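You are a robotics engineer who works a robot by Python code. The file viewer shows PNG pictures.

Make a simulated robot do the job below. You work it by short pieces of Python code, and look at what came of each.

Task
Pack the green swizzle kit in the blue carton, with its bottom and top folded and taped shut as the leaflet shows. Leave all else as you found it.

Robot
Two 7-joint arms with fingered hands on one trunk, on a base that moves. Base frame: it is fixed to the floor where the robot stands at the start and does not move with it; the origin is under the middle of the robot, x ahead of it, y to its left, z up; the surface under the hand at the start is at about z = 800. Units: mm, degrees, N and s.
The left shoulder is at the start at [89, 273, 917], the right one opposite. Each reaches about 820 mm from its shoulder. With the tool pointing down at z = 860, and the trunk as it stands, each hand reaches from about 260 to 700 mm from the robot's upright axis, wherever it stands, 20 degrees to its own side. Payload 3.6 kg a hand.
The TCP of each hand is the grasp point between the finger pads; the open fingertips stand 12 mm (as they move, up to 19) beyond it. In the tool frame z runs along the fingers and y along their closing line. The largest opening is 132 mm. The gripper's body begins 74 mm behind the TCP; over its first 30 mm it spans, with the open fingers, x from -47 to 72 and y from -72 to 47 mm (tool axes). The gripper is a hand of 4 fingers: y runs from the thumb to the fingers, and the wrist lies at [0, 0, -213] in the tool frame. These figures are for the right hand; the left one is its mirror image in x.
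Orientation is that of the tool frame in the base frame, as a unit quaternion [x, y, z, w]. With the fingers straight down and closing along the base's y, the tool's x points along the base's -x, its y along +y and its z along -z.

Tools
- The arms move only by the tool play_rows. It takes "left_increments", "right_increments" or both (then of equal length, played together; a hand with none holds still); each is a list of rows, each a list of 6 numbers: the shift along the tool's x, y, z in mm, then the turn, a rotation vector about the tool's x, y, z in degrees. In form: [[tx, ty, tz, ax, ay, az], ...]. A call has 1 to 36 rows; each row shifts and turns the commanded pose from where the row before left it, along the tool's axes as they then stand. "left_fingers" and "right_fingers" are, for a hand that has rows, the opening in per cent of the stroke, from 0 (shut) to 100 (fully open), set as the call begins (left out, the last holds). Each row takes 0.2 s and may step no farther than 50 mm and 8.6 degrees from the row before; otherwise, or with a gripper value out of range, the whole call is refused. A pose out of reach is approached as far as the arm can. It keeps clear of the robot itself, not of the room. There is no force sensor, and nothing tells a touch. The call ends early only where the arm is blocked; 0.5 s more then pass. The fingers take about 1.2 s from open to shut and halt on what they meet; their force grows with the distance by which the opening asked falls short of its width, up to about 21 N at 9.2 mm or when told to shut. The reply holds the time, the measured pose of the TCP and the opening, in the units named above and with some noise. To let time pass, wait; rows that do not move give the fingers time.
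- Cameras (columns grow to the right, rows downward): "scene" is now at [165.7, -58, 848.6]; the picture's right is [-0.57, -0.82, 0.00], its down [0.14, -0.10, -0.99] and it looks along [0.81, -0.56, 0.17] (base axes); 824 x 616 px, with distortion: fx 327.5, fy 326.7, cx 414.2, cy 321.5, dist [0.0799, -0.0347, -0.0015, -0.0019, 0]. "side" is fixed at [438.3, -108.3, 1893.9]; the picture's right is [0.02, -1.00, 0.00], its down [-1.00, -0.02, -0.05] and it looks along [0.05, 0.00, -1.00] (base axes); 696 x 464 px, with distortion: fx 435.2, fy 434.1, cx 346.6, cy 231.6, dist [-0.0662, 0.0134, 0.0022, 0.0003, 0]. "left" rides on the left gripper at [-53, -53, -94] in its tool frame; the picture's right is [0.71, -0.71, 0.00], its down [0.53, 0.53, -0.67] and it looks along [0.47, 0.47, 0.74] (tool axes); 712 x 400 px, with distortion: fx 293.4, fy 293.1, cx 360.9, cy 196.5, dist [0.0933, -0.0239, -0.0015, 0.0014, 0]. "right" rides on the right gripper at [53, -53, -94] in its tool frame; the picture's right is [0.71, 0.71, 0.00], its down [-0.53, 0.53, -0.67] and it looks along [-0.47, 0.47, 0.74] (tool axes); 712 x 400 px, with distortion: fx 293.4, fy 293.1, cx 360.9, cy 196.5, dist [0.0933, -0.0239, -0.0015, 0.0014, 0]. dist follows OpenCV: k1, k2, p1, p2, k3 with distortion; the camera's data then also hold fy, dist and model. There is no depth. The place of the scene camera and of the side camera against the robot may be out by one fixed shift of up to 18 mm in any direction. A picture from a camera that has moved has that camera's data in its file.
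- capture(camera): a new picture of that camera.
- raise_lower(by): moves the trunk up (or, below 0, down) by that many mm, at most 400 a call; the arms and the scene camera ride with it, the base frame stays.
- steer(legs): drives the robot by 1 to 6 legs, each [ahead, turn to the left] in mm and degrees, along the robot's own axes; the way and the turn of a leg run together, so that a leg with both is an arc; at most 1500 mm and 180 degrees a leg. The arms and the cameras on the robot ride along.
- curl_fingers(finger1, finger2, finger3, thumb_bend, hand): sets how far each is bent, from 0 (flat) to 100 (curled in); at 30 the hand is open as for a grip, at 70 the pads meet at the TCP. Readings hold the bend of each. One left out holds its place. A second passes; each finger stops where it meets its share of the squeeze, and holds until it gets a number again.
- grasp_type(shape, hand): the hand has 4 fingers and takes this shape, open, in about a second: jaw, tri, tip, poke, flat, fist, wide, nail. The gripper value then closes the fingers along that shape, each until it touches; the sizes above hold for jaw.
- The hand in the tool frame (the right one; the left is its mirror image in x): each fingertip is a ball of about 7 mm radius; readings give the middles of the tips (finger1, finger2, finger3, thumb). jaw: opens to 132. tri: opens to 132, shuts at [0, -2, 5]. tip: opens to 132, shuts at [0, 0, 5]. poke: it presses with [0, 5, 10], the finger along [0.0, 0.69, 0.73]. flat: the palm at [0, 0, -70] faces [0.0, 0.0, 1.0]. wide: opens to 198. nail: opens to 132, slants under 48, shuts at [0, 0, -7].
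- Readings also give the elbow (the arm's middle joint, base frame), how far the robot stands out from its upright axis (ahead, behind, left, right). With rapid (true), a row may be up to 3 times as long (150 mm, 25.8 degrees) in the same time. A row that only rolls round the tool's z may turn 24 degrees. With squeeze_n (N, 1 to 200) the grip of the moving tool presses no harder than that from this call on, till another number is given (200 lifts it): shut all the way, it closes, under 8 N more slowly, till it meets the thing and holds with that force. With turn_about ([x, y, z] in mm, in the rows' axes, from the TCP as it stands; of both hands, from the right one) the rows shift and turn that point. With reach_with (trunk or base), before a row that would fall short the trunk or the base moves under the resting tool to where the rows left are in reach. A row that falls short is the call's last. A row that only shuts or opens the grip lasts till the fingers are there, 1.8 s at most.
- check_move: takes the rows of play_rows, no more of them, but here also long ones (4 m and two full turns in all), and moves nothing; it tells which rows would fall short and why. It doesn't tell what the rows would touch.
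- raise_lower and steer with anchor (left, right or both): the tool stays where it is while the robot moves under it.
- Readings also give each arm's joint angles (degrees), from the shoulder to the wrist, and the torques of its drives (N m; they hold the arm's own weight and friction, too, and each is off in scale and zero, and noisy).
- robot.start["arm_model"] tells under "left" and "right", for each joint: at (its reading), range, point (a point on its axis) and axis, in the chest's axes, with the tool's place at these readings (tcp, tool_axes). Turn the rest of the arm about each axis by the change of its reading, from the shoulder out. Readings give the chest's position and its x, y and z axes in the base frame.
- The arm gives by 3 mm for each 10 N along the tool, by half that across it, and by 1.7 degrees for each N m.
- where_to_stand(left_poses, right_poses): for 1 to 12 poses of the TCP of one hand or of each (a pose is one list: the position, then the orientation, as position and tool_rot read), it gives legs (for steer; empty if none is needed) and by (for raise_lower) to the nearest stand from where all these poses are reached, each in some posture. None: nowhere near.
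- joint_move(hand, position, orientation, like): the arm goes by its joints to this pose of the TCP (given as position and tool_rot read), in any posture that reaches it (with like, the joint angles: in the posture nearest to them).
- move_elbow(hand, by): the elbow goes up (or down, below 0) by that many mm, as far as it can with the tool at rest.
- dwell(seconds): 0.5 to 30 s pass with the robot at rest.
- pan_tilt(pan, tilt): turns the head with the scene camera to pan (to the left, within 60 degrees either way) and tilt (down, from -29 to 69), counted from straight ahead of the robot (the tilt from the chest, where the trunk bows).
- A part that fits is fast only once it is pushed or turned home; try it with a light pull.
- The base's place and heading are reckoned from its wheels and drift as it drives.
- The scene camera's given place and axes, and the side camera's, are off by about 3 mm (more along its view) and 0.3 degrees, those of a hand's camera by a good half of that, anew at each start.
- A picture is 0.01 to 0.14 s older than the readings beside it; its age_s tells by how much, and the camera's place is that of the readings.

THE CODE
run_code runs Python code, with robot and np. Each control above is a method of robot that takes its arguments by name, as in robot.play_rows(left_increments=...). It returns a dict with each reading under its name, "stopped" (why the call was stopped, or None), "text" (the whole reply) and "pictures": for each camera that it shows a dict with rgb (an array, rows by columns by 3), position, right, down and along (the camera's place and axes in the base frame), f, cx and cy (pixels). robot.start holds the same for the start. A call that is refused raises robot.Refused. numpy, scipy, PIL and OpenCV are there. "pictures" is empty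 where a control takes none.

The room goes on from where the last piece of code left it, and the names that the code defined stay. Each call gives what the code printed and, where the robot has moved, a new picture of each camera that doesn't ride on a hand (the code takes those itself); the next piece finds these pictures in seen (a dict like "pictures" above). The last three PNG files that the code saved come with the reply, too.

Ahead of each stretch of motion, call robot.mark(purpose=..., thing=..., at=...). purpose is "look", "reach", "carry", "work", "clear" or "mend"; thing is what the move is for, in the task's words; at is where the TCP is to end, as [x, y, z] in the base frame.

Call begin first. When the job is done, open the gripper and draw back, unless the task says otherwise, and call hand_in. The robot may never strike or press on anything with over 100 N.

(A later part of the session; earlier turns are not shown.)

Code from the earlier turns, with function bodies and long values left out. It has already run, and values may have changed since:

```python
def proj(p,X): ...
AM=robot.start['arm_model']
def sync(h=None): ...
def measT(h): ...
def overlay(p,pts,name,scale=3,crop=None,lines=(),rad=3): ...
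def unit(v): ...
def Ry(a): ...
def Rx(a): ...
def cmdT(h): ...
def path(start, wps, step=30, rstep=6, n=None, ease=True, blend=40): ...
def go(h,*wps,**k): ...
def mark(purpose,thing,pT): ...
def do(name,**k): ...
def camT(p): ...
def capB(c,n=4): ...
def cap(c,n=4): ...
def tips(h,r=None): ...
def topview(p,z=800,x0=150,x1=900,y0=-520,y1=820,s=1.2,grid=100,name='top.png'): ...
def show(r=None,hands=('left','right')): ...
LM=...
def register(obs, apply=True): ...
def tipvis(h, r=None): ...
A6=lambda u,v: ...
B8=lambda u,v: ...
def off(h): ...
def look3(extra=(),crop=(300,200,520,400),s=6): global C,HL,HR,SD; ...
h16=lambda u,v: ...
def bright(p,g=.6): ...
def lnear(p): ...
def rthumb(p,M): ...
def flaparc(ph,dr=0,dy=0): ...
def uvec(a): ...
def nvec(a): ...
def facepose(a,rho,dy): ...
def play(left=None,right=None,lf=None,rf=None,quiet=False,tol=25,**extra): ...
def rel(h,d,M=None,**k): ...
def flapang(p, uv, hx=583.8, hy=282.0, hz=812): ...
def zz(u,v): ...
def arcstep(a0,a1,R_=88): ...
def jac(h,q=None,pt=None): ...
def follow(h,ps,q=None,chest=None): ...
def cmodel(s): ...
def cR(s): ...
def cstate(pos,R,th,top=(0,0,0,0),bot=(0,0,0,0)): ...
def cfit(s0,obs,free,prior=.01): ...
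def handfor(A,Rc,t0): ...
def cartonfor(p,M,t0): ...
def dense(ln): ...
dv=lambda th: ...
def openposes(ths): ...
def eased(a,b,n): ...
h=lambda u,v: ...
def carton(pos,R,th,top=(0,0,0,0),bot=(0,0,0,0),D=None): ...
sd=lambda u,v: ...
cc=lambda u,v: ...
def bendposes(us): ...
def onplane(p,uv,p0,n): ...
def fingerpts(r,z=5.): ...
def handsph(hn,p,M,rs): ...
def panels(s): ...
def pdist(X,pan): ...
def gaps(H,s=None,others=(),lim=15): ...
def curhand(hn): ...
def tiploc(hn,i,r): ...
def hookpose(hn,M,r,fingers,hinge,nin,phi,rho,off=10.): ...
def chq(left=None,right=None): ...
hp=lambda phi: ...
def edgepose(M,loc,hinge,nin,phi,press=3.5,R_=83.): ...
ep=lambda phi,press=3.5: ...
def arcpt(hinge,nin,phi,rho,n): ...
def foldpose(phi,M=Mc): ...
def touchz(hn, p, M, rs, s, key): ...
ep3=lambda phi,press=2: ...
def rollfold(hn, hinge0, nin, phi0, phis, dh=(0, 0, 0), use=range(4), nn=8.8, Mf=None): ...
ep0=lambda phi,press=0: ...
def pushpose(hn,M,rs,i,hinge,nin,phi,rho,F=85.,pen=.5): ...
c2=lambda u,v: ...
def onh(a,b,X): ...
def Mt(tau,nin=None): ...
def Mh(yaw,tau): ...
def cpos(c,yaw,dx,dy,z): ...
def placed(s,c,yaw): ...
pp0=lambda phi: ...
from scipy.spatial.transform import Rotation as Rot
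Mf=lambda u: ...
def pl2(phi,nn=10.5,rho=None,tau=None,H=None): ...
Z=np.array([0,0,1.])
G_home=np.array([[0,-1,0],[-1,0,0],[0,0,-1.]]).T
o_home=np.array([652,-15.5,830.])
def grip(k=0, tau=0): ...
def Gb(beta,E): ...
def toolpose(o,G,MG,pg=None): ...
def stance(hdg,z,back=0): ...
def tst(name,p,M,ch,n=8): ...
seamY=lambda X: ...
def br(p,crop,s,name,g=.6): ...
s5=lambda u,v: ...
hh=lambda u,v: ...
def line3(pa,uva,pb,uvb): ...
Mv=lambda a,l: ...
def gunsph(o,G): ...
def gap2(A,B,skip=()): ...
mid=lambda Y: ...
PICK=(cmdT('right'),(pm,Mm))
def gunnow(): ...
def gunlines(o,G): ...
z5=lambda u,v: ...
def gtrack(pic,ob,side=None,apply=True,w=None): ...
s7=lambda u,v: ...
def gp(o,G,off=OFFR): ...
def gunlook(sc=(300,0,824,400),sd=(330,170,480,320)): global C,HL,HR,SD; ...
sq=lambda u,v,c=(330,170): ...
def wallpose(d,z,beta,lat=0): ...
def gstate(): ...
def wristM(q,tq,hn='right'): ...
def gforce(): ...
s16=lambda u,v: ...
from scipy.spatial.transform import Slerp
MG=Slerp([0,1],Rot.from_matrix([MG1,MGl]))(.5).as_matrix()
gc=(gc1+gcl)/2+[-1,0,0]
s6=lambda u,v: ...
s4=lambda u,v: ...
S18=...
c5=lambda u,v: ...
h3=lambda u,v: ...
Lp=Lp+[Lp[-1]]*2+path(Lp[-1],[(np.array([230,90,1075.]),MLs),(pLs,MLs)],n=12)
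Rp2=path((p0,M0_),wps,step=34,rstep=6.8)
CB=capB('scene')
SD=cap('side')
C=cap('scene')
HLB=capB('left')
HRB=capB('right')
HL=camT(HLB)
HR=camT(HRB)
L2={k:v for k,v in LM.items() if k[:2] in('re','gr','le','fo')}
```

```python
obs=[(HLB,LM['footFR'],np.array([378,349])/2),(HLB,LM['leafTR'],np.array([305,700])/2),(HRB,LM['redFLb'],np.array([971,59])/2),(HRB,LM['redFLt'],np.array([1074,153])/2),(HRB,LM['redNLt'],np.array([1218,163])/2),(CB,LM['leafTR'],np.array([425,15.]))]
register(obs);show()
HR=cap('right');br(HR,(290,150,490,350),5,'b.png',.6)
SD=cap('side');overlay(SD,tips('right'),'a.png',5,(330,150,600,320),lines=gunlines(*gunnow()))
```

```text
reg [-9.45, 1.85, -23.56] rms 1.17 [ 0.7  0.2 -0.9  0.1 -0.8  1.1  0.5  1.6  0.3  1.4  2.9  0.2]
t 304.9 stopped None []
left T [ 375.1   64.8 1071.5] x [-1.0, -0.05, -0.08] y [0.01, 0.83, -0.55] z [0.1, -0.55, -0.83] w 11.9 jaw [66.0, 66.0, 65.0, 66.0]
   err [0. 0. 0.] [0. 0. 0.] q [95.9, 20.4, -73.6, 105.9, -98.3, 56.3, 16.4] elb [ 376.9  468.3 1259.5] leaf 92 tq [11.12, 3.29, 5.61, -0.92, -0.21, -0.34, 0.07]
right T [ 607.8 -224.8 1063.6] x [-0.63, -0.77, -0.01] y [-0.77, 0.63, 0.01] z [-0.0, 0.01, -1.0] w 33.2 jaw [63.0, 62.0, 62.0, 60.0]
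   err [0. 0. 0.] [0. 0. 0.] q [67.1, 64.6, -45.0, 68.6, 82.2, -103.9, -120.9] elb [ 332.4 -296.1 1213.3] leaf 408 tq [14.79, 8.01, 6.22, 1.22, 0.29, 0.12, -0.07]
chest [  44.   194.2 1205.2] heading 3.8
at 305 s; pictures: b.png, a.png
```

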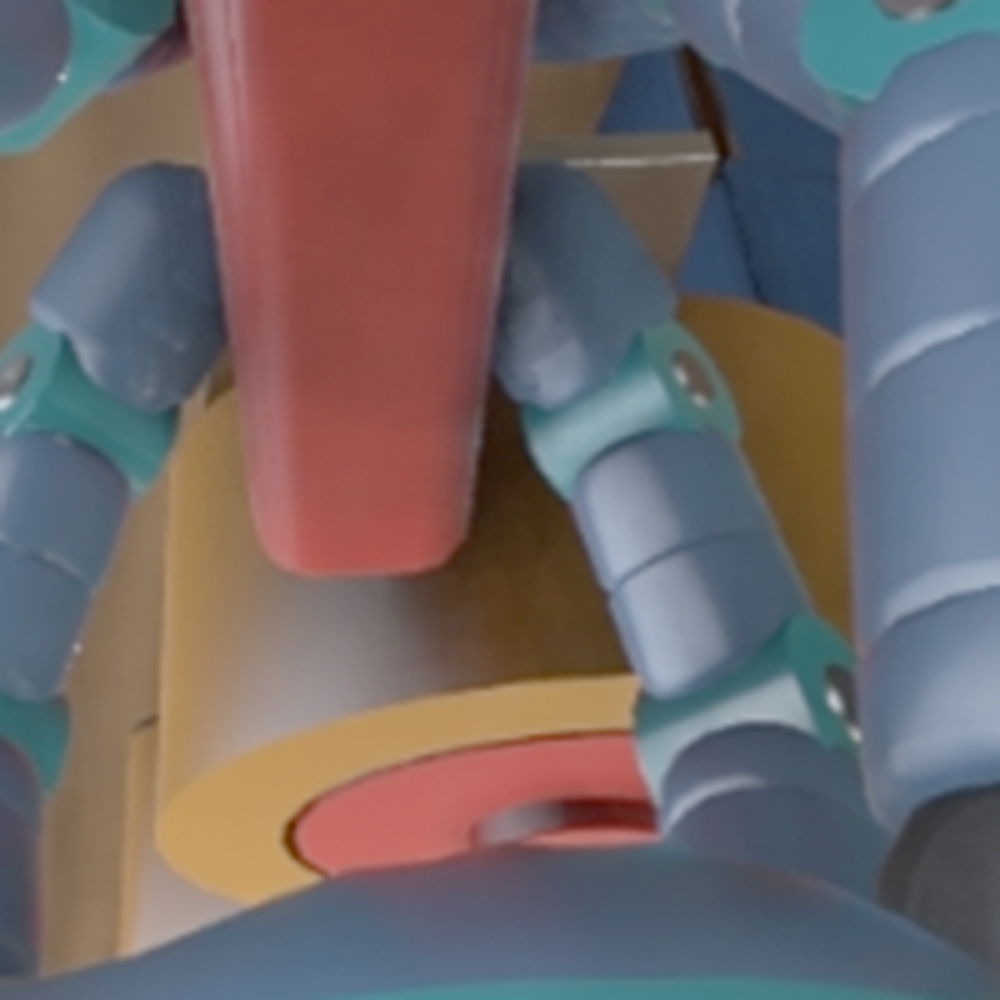

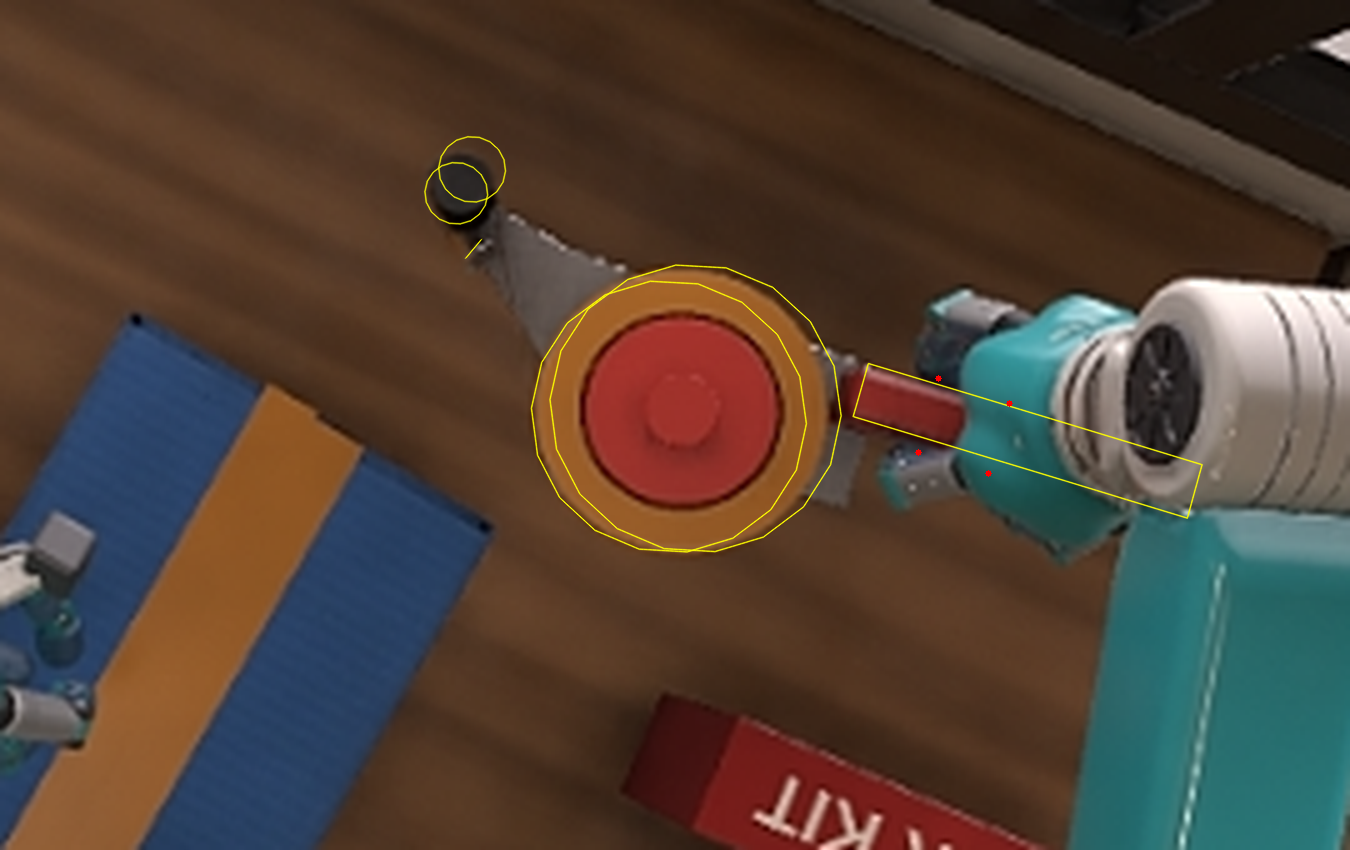

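```python
o,G=gtrack(HR,{'plate':z5(717,157),'hl':z5(288,575),'hr':z5(440,572),'roller':z5(130,733),'apex':z5(600,676)})
print(o,G.round(3))
ph,Mh_=gp(o_home+[0,0,.5],G_home)
print(ph,Mh_.round(3),PICK[0][0])
Rp=path(cmdT('right'),[(ph+[0,0,110],Mh_),(ph+[0,0,18],Mh_)],step=32)+path((ph+[0,0,18],Mh_),[(ph,Mh_)],n=3,ease=False)
fo=follow('right',Rp)
for i,(p,M) in enumerate(Rp):
    G=M@MG.T;o=p-G@gc
    print(i,p.round(0),o.round(0),gaps(gunsph(o,G),S18,[],40),fo[i][0].round(0),round(fo[i][1],1),fo[i][2][3].round(0))
print(chq(right=Rp))
```

```text
in hand rot [ 3.1 10.  -0.8] shift [-1.1  2.3  1.3] res [ 0.  -0.  -1.1  0.3  1.  -0.3  0.  -0.  -0.1  0. ]
[ 619.1  -12.9 1027.6] [[ 0.  -1.   0.1]
 [-1.  -0.  -0.2]
 [ 0.2 -0.1 -1. ]]
[ 638.6 -229.2  831.9] [[-0.6 -0.8 -0.1]
 [-0.8  0.6  0.2]
 [-0.1  0.2 -1. ]] [ 640.2 -228.   829.5]
0 [ 611. -225. 1052.] [ 622.  -13. 1020.] {'W0': (37.5, 'roll'), 't0': (39.7, 'roll'), 'W1': (37.5, 'roll')} [  67.   63.  -45.   66.   82. -103. -122.] 0.0 [ 335. -289. 1207.]
1 [ 617. -226. 1028.] [ 628.  -13. 1003.] {'W0': (37.0, 'roll'), 't0': (39.6, 'roll'), 'W1': (37.0, 'roll'), 't1': (38.7, 'roll')} [  65.   62.  -45.   62.   82. -100. -125.] 0.0 [ 338. -285. 1196.]
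2 [ 624. -227. 1000.] [635. -13. 983.] {} [  64.   59.  -46.   57.   82.  -98. -128.] 0.0 [ 343. -276. 1184.]
3 [ 631. -228.  972.] [642. -13. 963.] {} [  63.   56.  -46.   50.   83.  -95. -133.] 0.1 [ 350. -265. 1172.]
4 [ 636. -229.  944.] [647. -14. 940.] {} [  62.   53.  -46.   44.   83.  -92. -137.] 0.1 [ 357. -253. 1161.]
5 [ 638. -229.  915.] [650. -14. 915.] {} [  62.   49.  -47.   37.   82.  -90. -141.] 0.1 [ 362. -240. 1150.]
6 [ 639. -229.  886.] [650. -14. 886.] {} [  61.   46.  -47.   32.   82.  -87. -144.] 0.1 [ 367. -227. 1139.]
7 [ 639. -229.  861.] [650. -14. 862.] {} [  62.   43.  -48.   25.   81.  -84. -148.] 0.0 [ 373. -210. 1131.]
8 [ 639. -229.  850.] [650. -14. 850.] {} [  63.   40.  -48.   19.   81.  -83. -151.] 0.1 [ 378. -196. 1129.]
9 [ 639. -229.  844.] [650. -14. 844.] {} [  65.   37.  -48.   11.   81.  -81. -155.] 0.2 [ 386. -178. 1132.]
10 [ 639. -229.  838.] [650. -14. 838.] {} [  64.   37.  -49.   11.   82.  -81. -155.] 1.4 [ 385. -178. 1129.]
11 [ 639. -229.  832.] [650. -14. 832.] {} [  64.   37.  -51.   11.   84.  -80. -155.] 2.6 [ 384. -177. 1126.]
every row is in reach
at 305 s; pictures: scene, side
```

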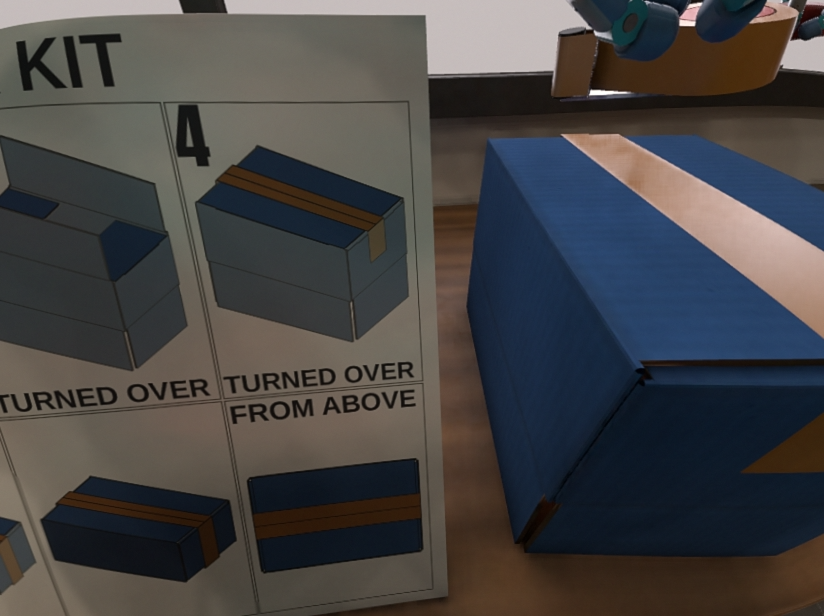

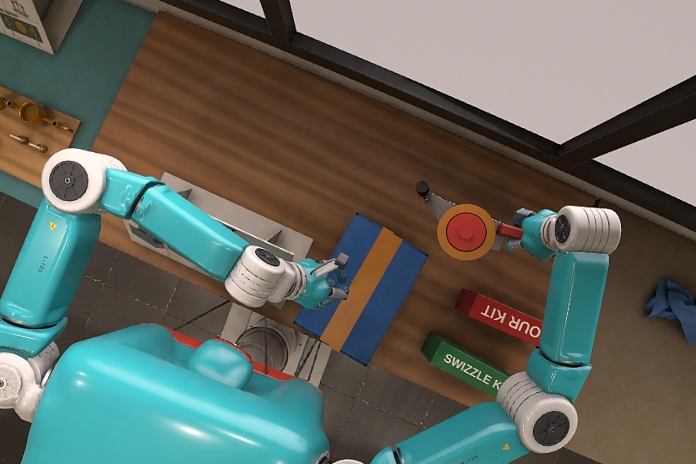

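```python
Mp=Slerp([0,1],Rot.from_matrix([PICK[0][1],Mh_]))(.45).as_matrix()
ph=np.array([638.5,-228.5,830.5])
Rp=path(cmdT('right'),[(ph+[0,0,130],Mp),(ph+[0,0,30],Mp)],step=32)+path((ph+[0,0,30],Mp),[(ph,Mp)],n=4,ease=False)
print(chq(right=Rp))
mark('carry','tape gun',ph)
r=play(right=Rp)
HR=cap('right');br(HR,(290,150,490,350),5,'b.png',.6)
SD=cap('side');overlay(SD,tips('right'),'a.png',5,(330,150,600,320),lines=gunlines(o_home,G_home))
```

```text
every row is in reach
t 307.8 stopped None []
right T [ 636.9 -228.9  831.3] x [-0.64, -0.77, -0.06] y [-0.77, 0.63, 0.08] z [-0.03, 0.1, -1.0] w 32.1 jaw [62.0, 62.0, 62.0, 60.0]
   err [-1.6 -0.4  0.8] [ 0.8  0.1 -0.4] q [56.9, 43.5, -47.3, 33.4, 75.7, -80.1, -141.4] elb [ 360.1 -223.  1108.9] leaf 367 tq [14.88, 7.13, 2.67, 1.62, -0.09, -0.21, -0.16]
chest [  43.6  194.3 1205.2] heading 3.8
at 308 s; pictures: scene, side, b.png, a.png
```

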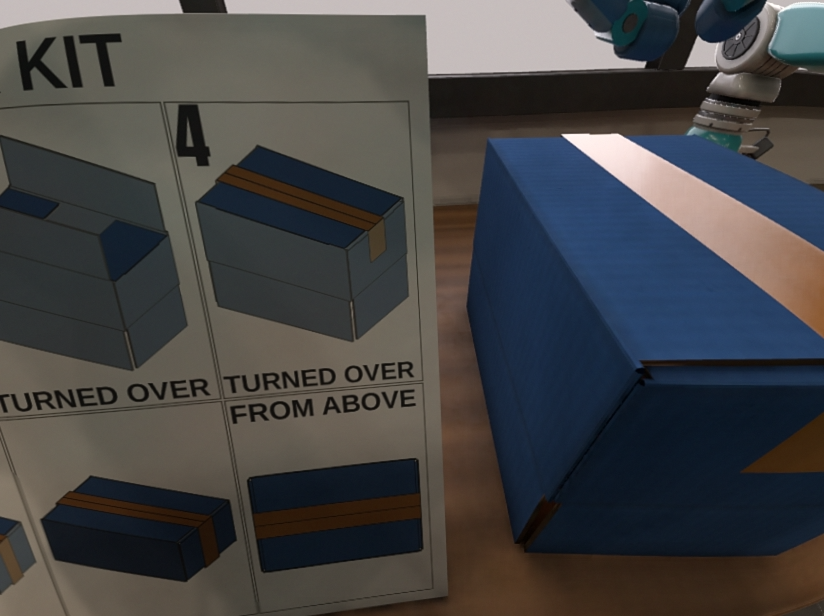

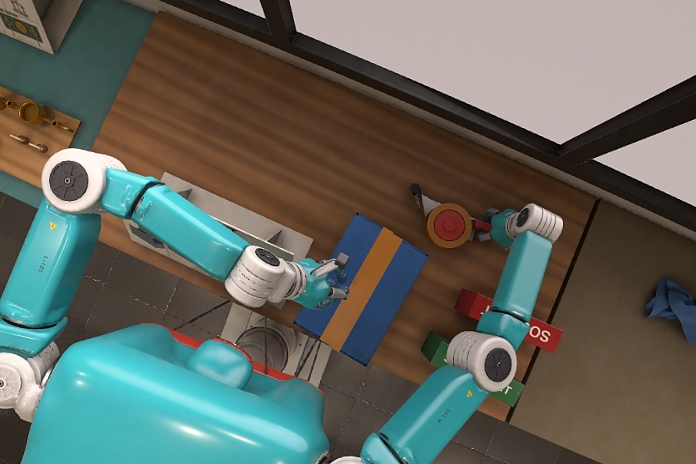

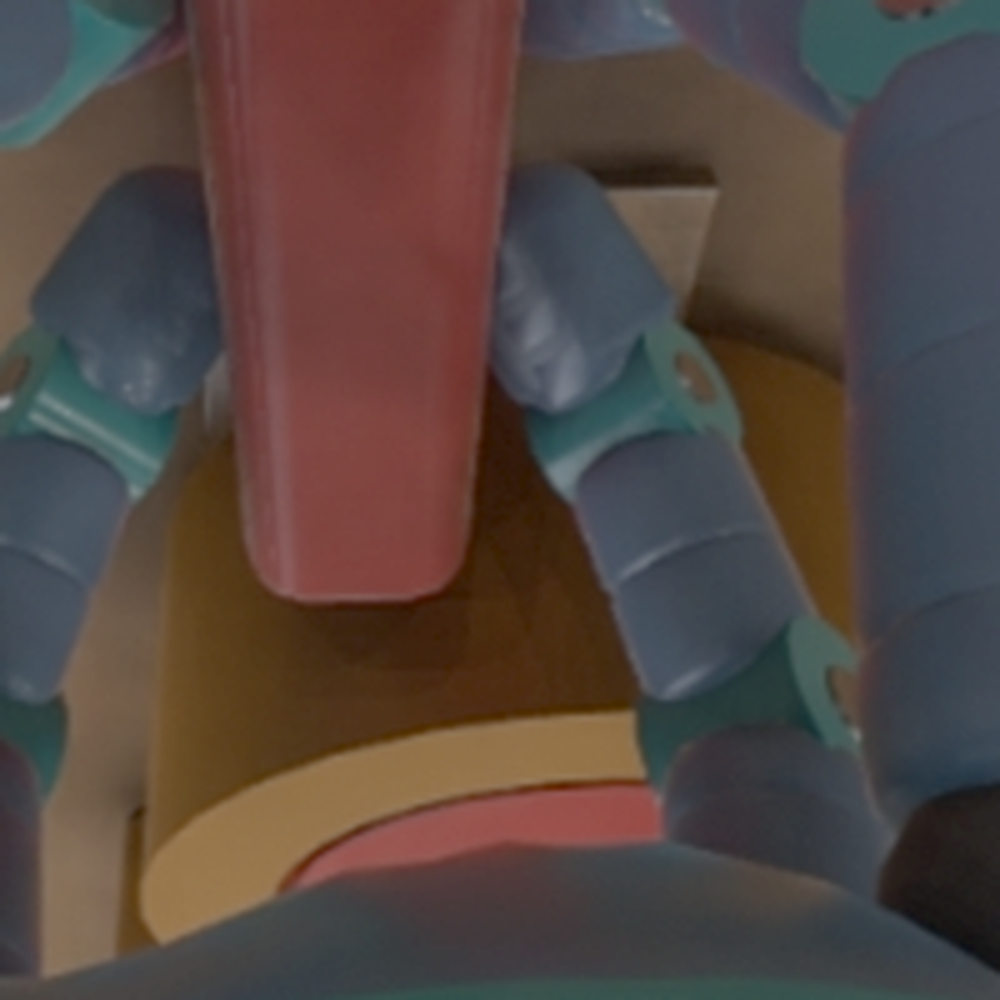

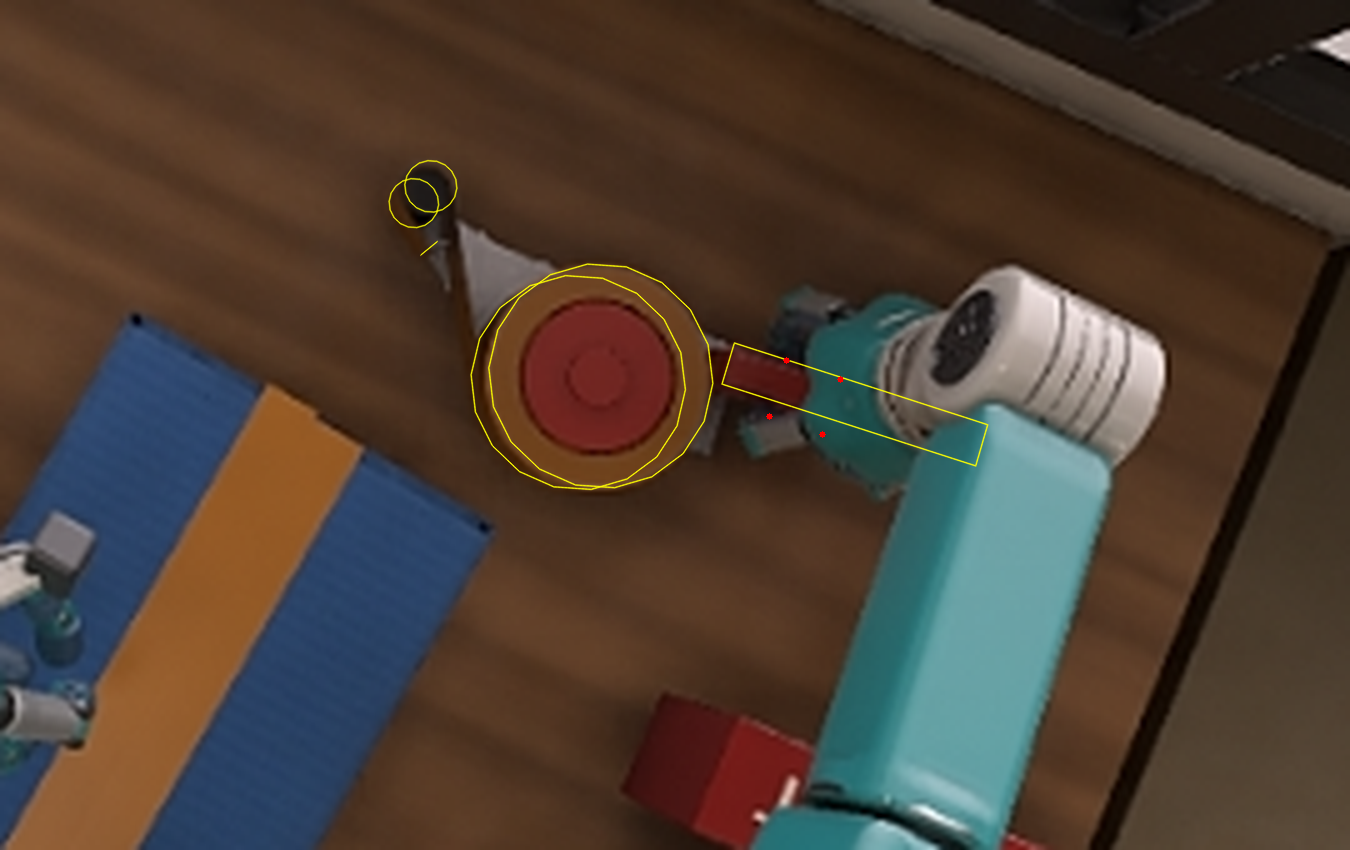

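```python
CBpic=seen.get('scene')
p,M=cmdT('right')
mark('clear','tape gun',[600,-232,1005])
play(right=[(p,M)],rf=52,quiet=True)
Rp=path((p,M),[(p+[0,0,60],M),([600,-232,1005],PICK[0][1])],step=38)
print(chq(right=Rp))
play(right=Rp)
HR=cap('right');SD=cap('side');HL=cap('left');C=cap('scene')
br(HR,(0,0,712,400),2,'b.png',.7)
overlay(SD,[],'a.png',6,(280,170,500,380),lines=gunlines(o_home,G_home))
```

```text
every row is in reach
t 311.7 stopped None []
right T [ 601.  -232.2 1005.9] x [-0.63, -0.78, -0.01] y [-0.78, 0.63, 0.0] z [0.0, 0.01, -1.0] w 68.7 jaw [49.0, 49.0, 49.0, 49.0]
   err [ 1.  -0.2  0.9] [ 0.3 -0.2 -0.3] q [59.1, 64.6, -43.8, 71.9, 79.9, -98.0, -120.9] elb [ 321.4 -306.  1182.9] leaf 410 tq [13.22, 8.58, 5.52, 1.18, 0.04, -0.05, -0.08]
chest [  43.6  194.4 1205.6] heading 3.9
at 312 s; pictures: scene, side, b.png, a.png
```

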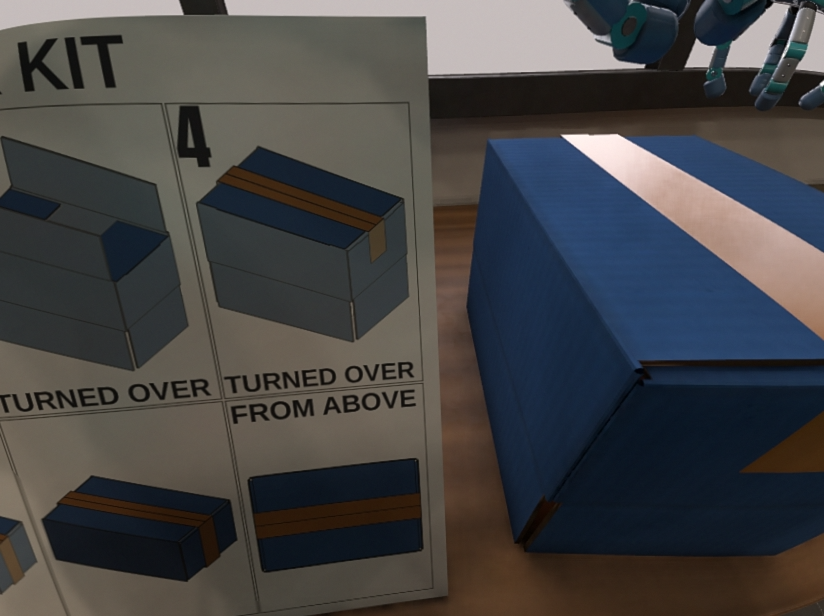

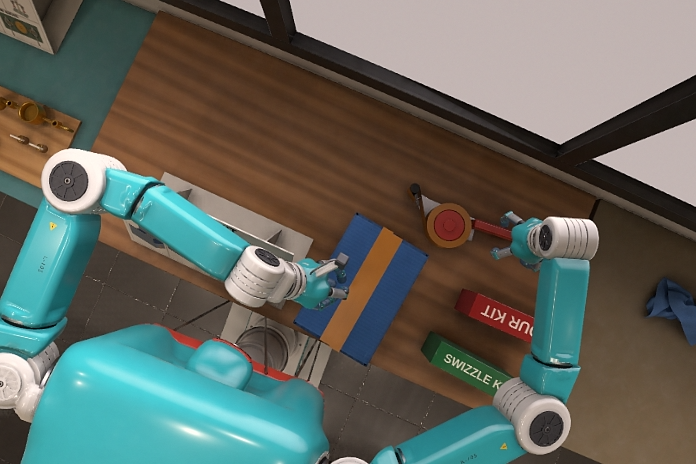

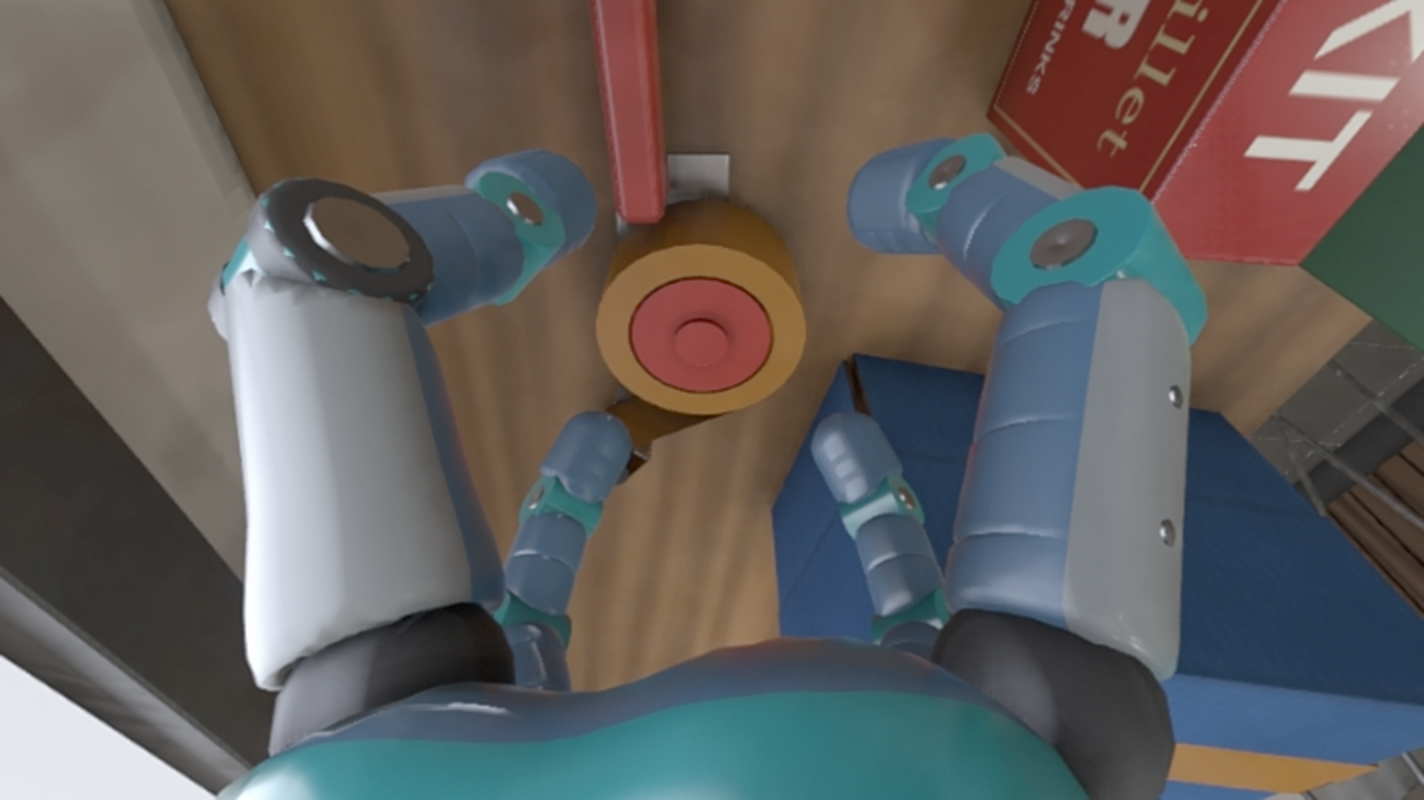

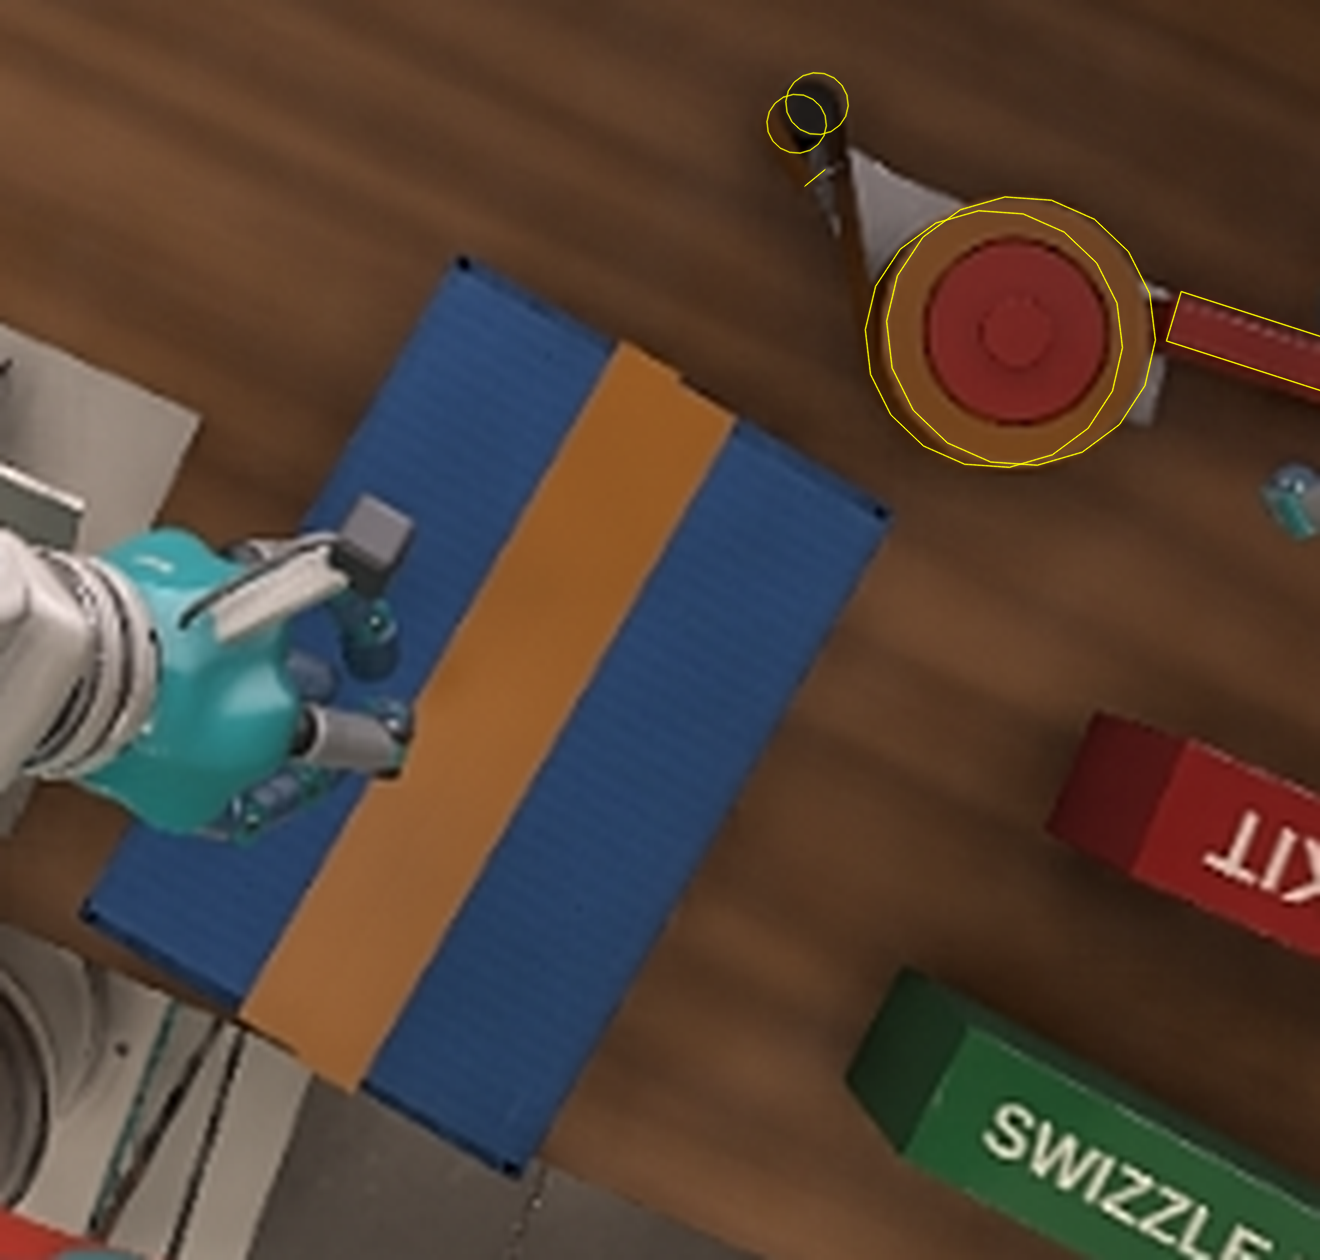

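```python
sd=lambda u,v:np.array([280+u/6,170+v/6])
obs=[(SD,'Ct',sd(461,253)),(SD,'Bt',sd(892,513)),(SD,'Dt',sd(79,917)),(SD,'At',sd(516,1179)),(HR,'b0b',np.array([853,353])/2),(HR,'b0a',np.array([1219,411])/2)]
P_=cmodel(S18)[0];print({k:P_[k].round(0).tolist() for k in P_ if k in('At','Bt','Ct','Dt','Ab','b0a','b0b','b3a','b3b','b0ha')})
S19=cfit(S18,obs,['x','y','rz'])
P_=cmodel(S19)[0];E=unit(P_['Bt']-P_['At']);N0=np.cross(E,Z);Mfar=(P_['Bt']+P_['Ct'])/2;Mnear=(P_['At']+P_['Dt'])/2;print(E,Mfar,Mnear)
def camat(hn,p,M,ref):
    sx=1 if hn=='right' else -1;d=dict(ref);p0,M0=measT(hn);R=M@M0.T
    d['position']=p+R@(ref['position']-p0)
    for k in ('right','down','along'): d[k]=R@ref[k]
    return d
p,M=cmdT('right')
tab=np.array([Mfar+N0*s+Z*z for s in(-24,24) for z in (0,-60)])
for a,b in ((0,0),(15,0),(15,10),(20,10),(20,15),(25,15),(20,-10)):
    print(a,b,proj(camat('right',p,Ry(b)@Rx(a)@M,HR),tab).round(0).tolist())
print(AM['right']['range'])
```

```text
{'At': [248.0, -38.0, 988.0], 'Ab': [248.0, -39.0, 887.0], 'b0a': [251.0, -41.0, 801.0], 'b0b': [504.0, -69.0, 802.0], 'b0ha': [251.0, -40.0, 887.0], 'Bt': [507.0, -67.0, 989.0], 'Ct': [525.0, 102.0, 986.0], 'Dt': [266.0, 131.0, 986.0], 'b3a': [264.0, 126.0, 804.0], 'b3b': [247.0, -37.0, 806.0]}
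{'x': 245.5, 'y': -55.2, 'rz': -0.1}
res [('Ct', [-0.1, 1.9]), ('Bt', [-0.7, -0.7]), ('Dt', [-0.1, -0.1]), ('At', [-1.4, -2.0]), ('b0b', [-0.5, -2.7]), ('b0a', [0.7, -0.1])]
axes [[0.994, -0.111, 0.001], [0.112, 0.994, -0.014], [0.0, 0.014, 1.0]]
[ 1.  -0.1  0. ] [513.3   0.2 987.4] [254.5  29.2 987.1]
0 0 [[413.0, 370.0], [406.0, 312.0], [430.0, 351.0], [420.0, 291.0]]
15 0 [[407.0, 302.0], [404.0, 253.0], [423.0, 291.0], [418.0, 238.0]]
15 10 [[403.0, 289.0], [393.0, 243.0], [418.0, 276.0], [405.0, 226.0]]
20 10 [[403.0, 270.0], [393.0, 225.0], [417.0, 259.0], [406.0, 209.0]]
20 15 [[400.0, 264.0], [387.0, 221.0], [414.0, 252.0], [399.0, 204.0]]
25 15 [[400.0, 246.0], [389.0, 203.0], [414.0, 235.0], [400.0, 188.0]]
20 -10 [[409.0, 295.0], [415.0, 248.0], [425.0, 288.0], [430.0, 236.0]]
[[-66.0, 170.0], [-23.0, 147.0], [-147.0, 147.0], [2.0, 144.0], [-164.0, 164.0], [-115.0, 115.0], [-172.0, 172.0]]
at 312 s; pictures: none, as the robot has not moved
```

```python
HR=cap('right',8)
Ls=[[Mfar+N0*s+Z*z for s in(-24,24)] for z in (0,-20,-40,-60)]+[[Mfar+N0*s+Z*z for z in (0,-60)] for s in(-24,24)]
overlay(HR,[],'a.png',7,(360,160,510,360),lines=Ls+[[P_['Bt'],P_['Bb'],P_['Cb'],P_['Ct']]])
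br(HR,(360,160,510,360),7,'b.png',.6)
```

```text
at 312 s; pictures: a.png, b.png
```

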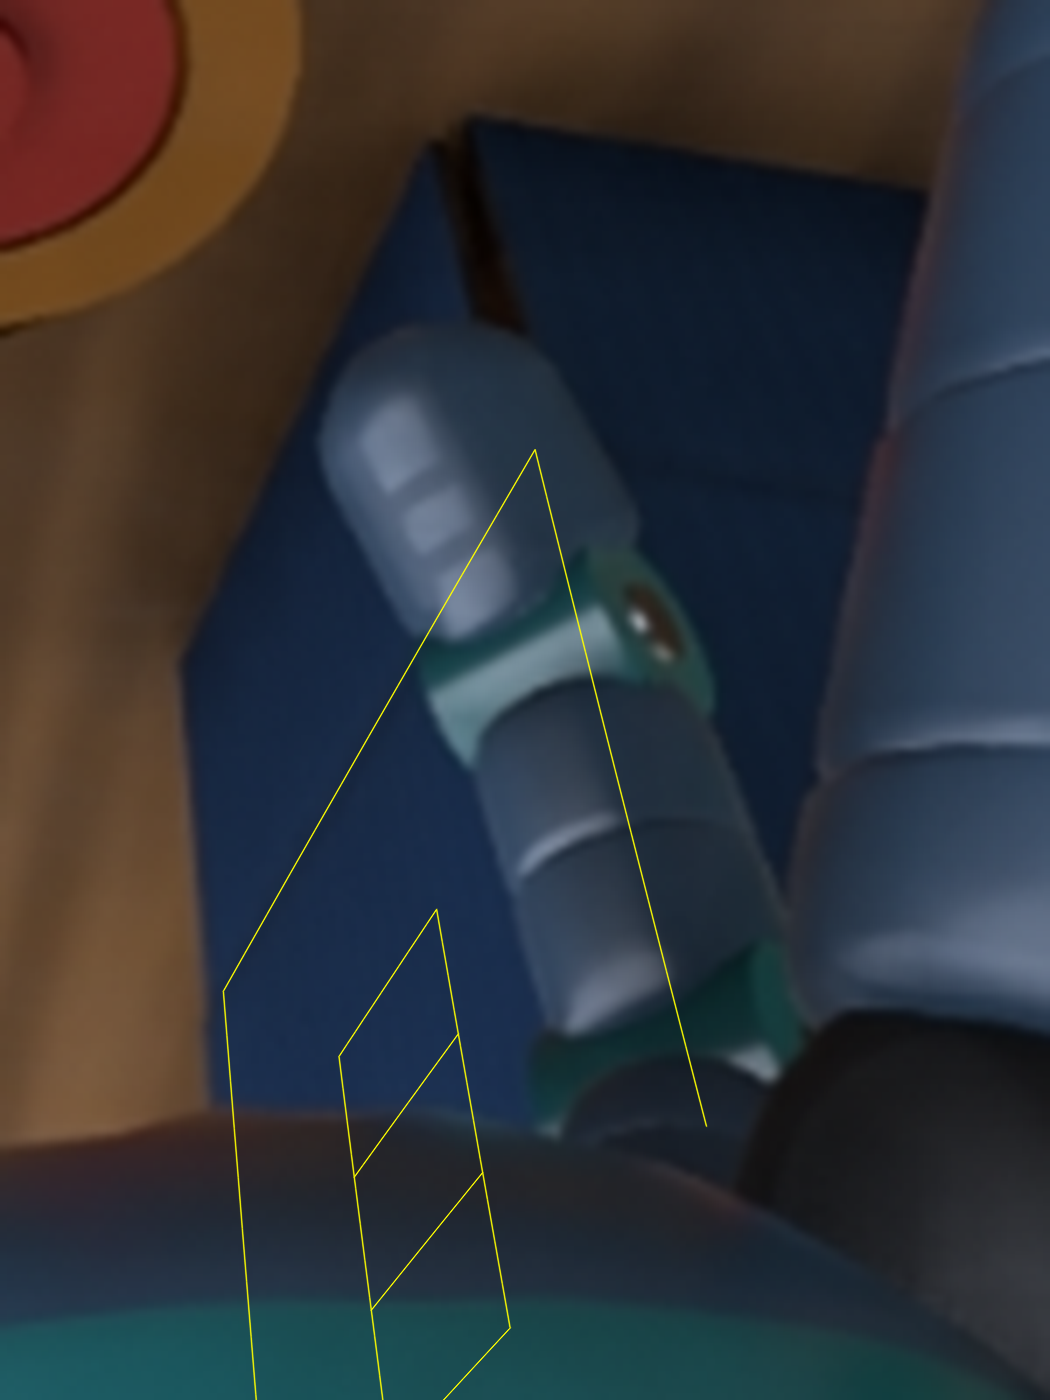

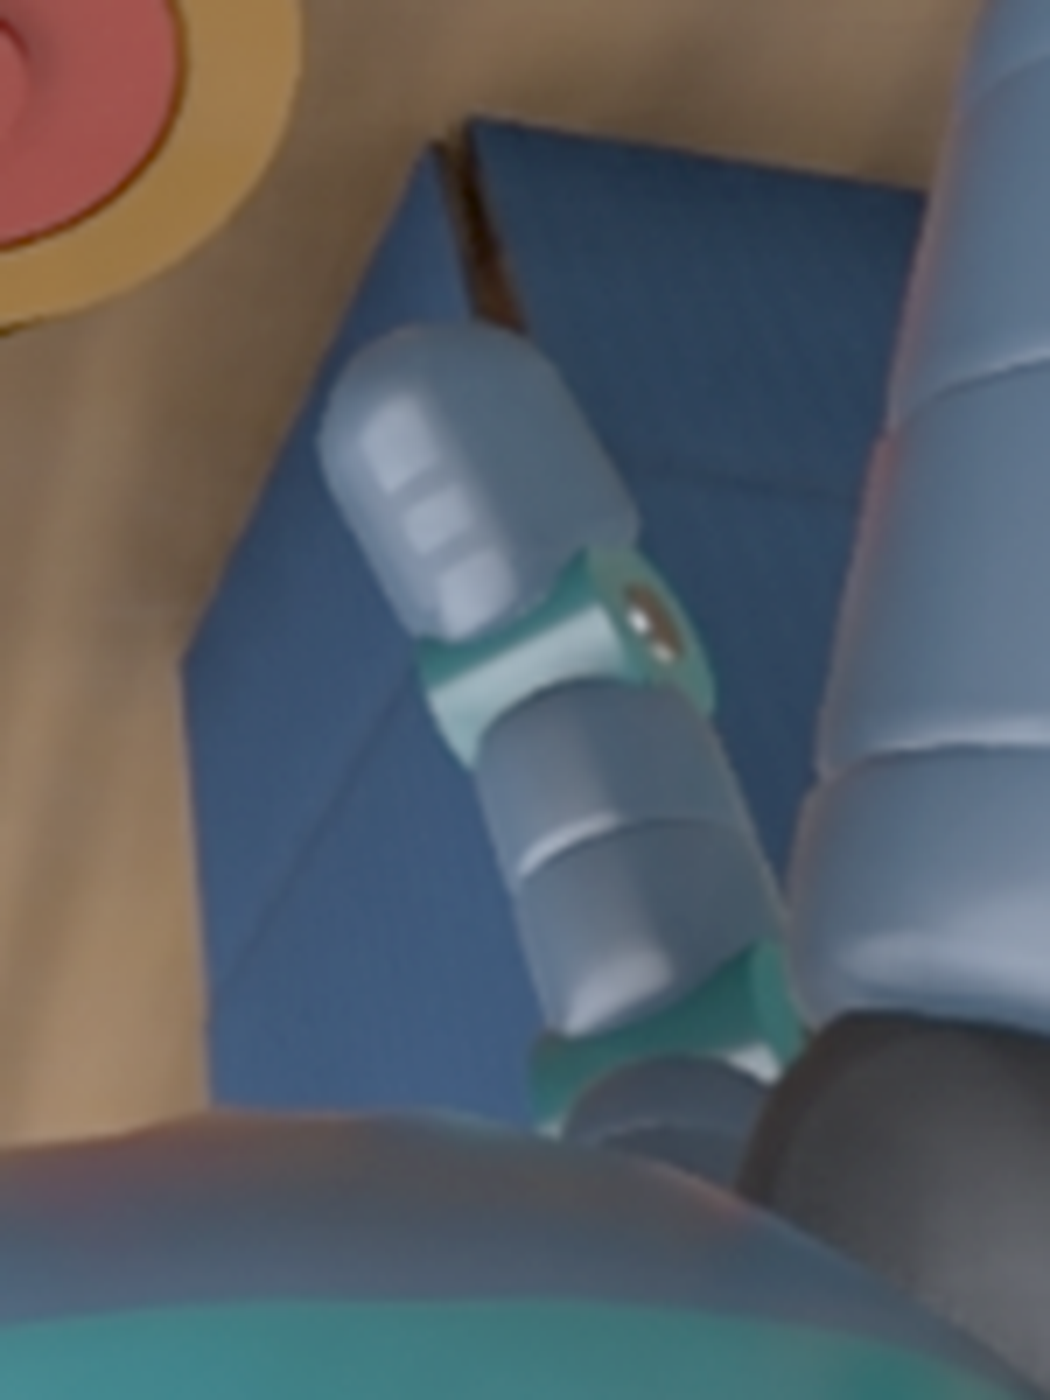

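```python
p,M=cmdT('right');pl=p+[10,0,0];Ml=Ry(15)@Rx(22)@M
Rp=go('right',(pl,Ml));print(chq(right=Rp))
mark('look','blue carton',pl)
play(right=Rp)
HR=cap('right',8)
overlay(HR,[],'a.png',7,(320,140,470,320),lines=Ls+[[P_['Bt'],P_['Bb'],P_['Cb'],P_['Ct']]])
br(HR,(320,140,470,320),7,'b.png',.6)
```

```text
every row is in reach
t 313.4 stopped None []
right T [ 609.  -230.8 1004.8] x [-0.68, -0.72, -0.12] y [-0.69, 0.58, 0.43] z [-0.24, 0.37, -0.9] w 68.7 jaw [49.0, 49.0, 49.0, 49.0]
   err [-1.   1.2 -0.2] [-0.  -0.   0.1] q [76.6, 44.5, -41.0, 8.9, 79.8, -110.0, -153.6] elb [ 395.4 -196.9 1211.8] leaf 366 tq [15.18, 7.11, 1.22, 2.62, 0.12, -0.08, 0.01]
chest [  45.1  192.2 1205. ] heading 3.9
at 313 s; pictures: scene, side, a.png, b.png
```

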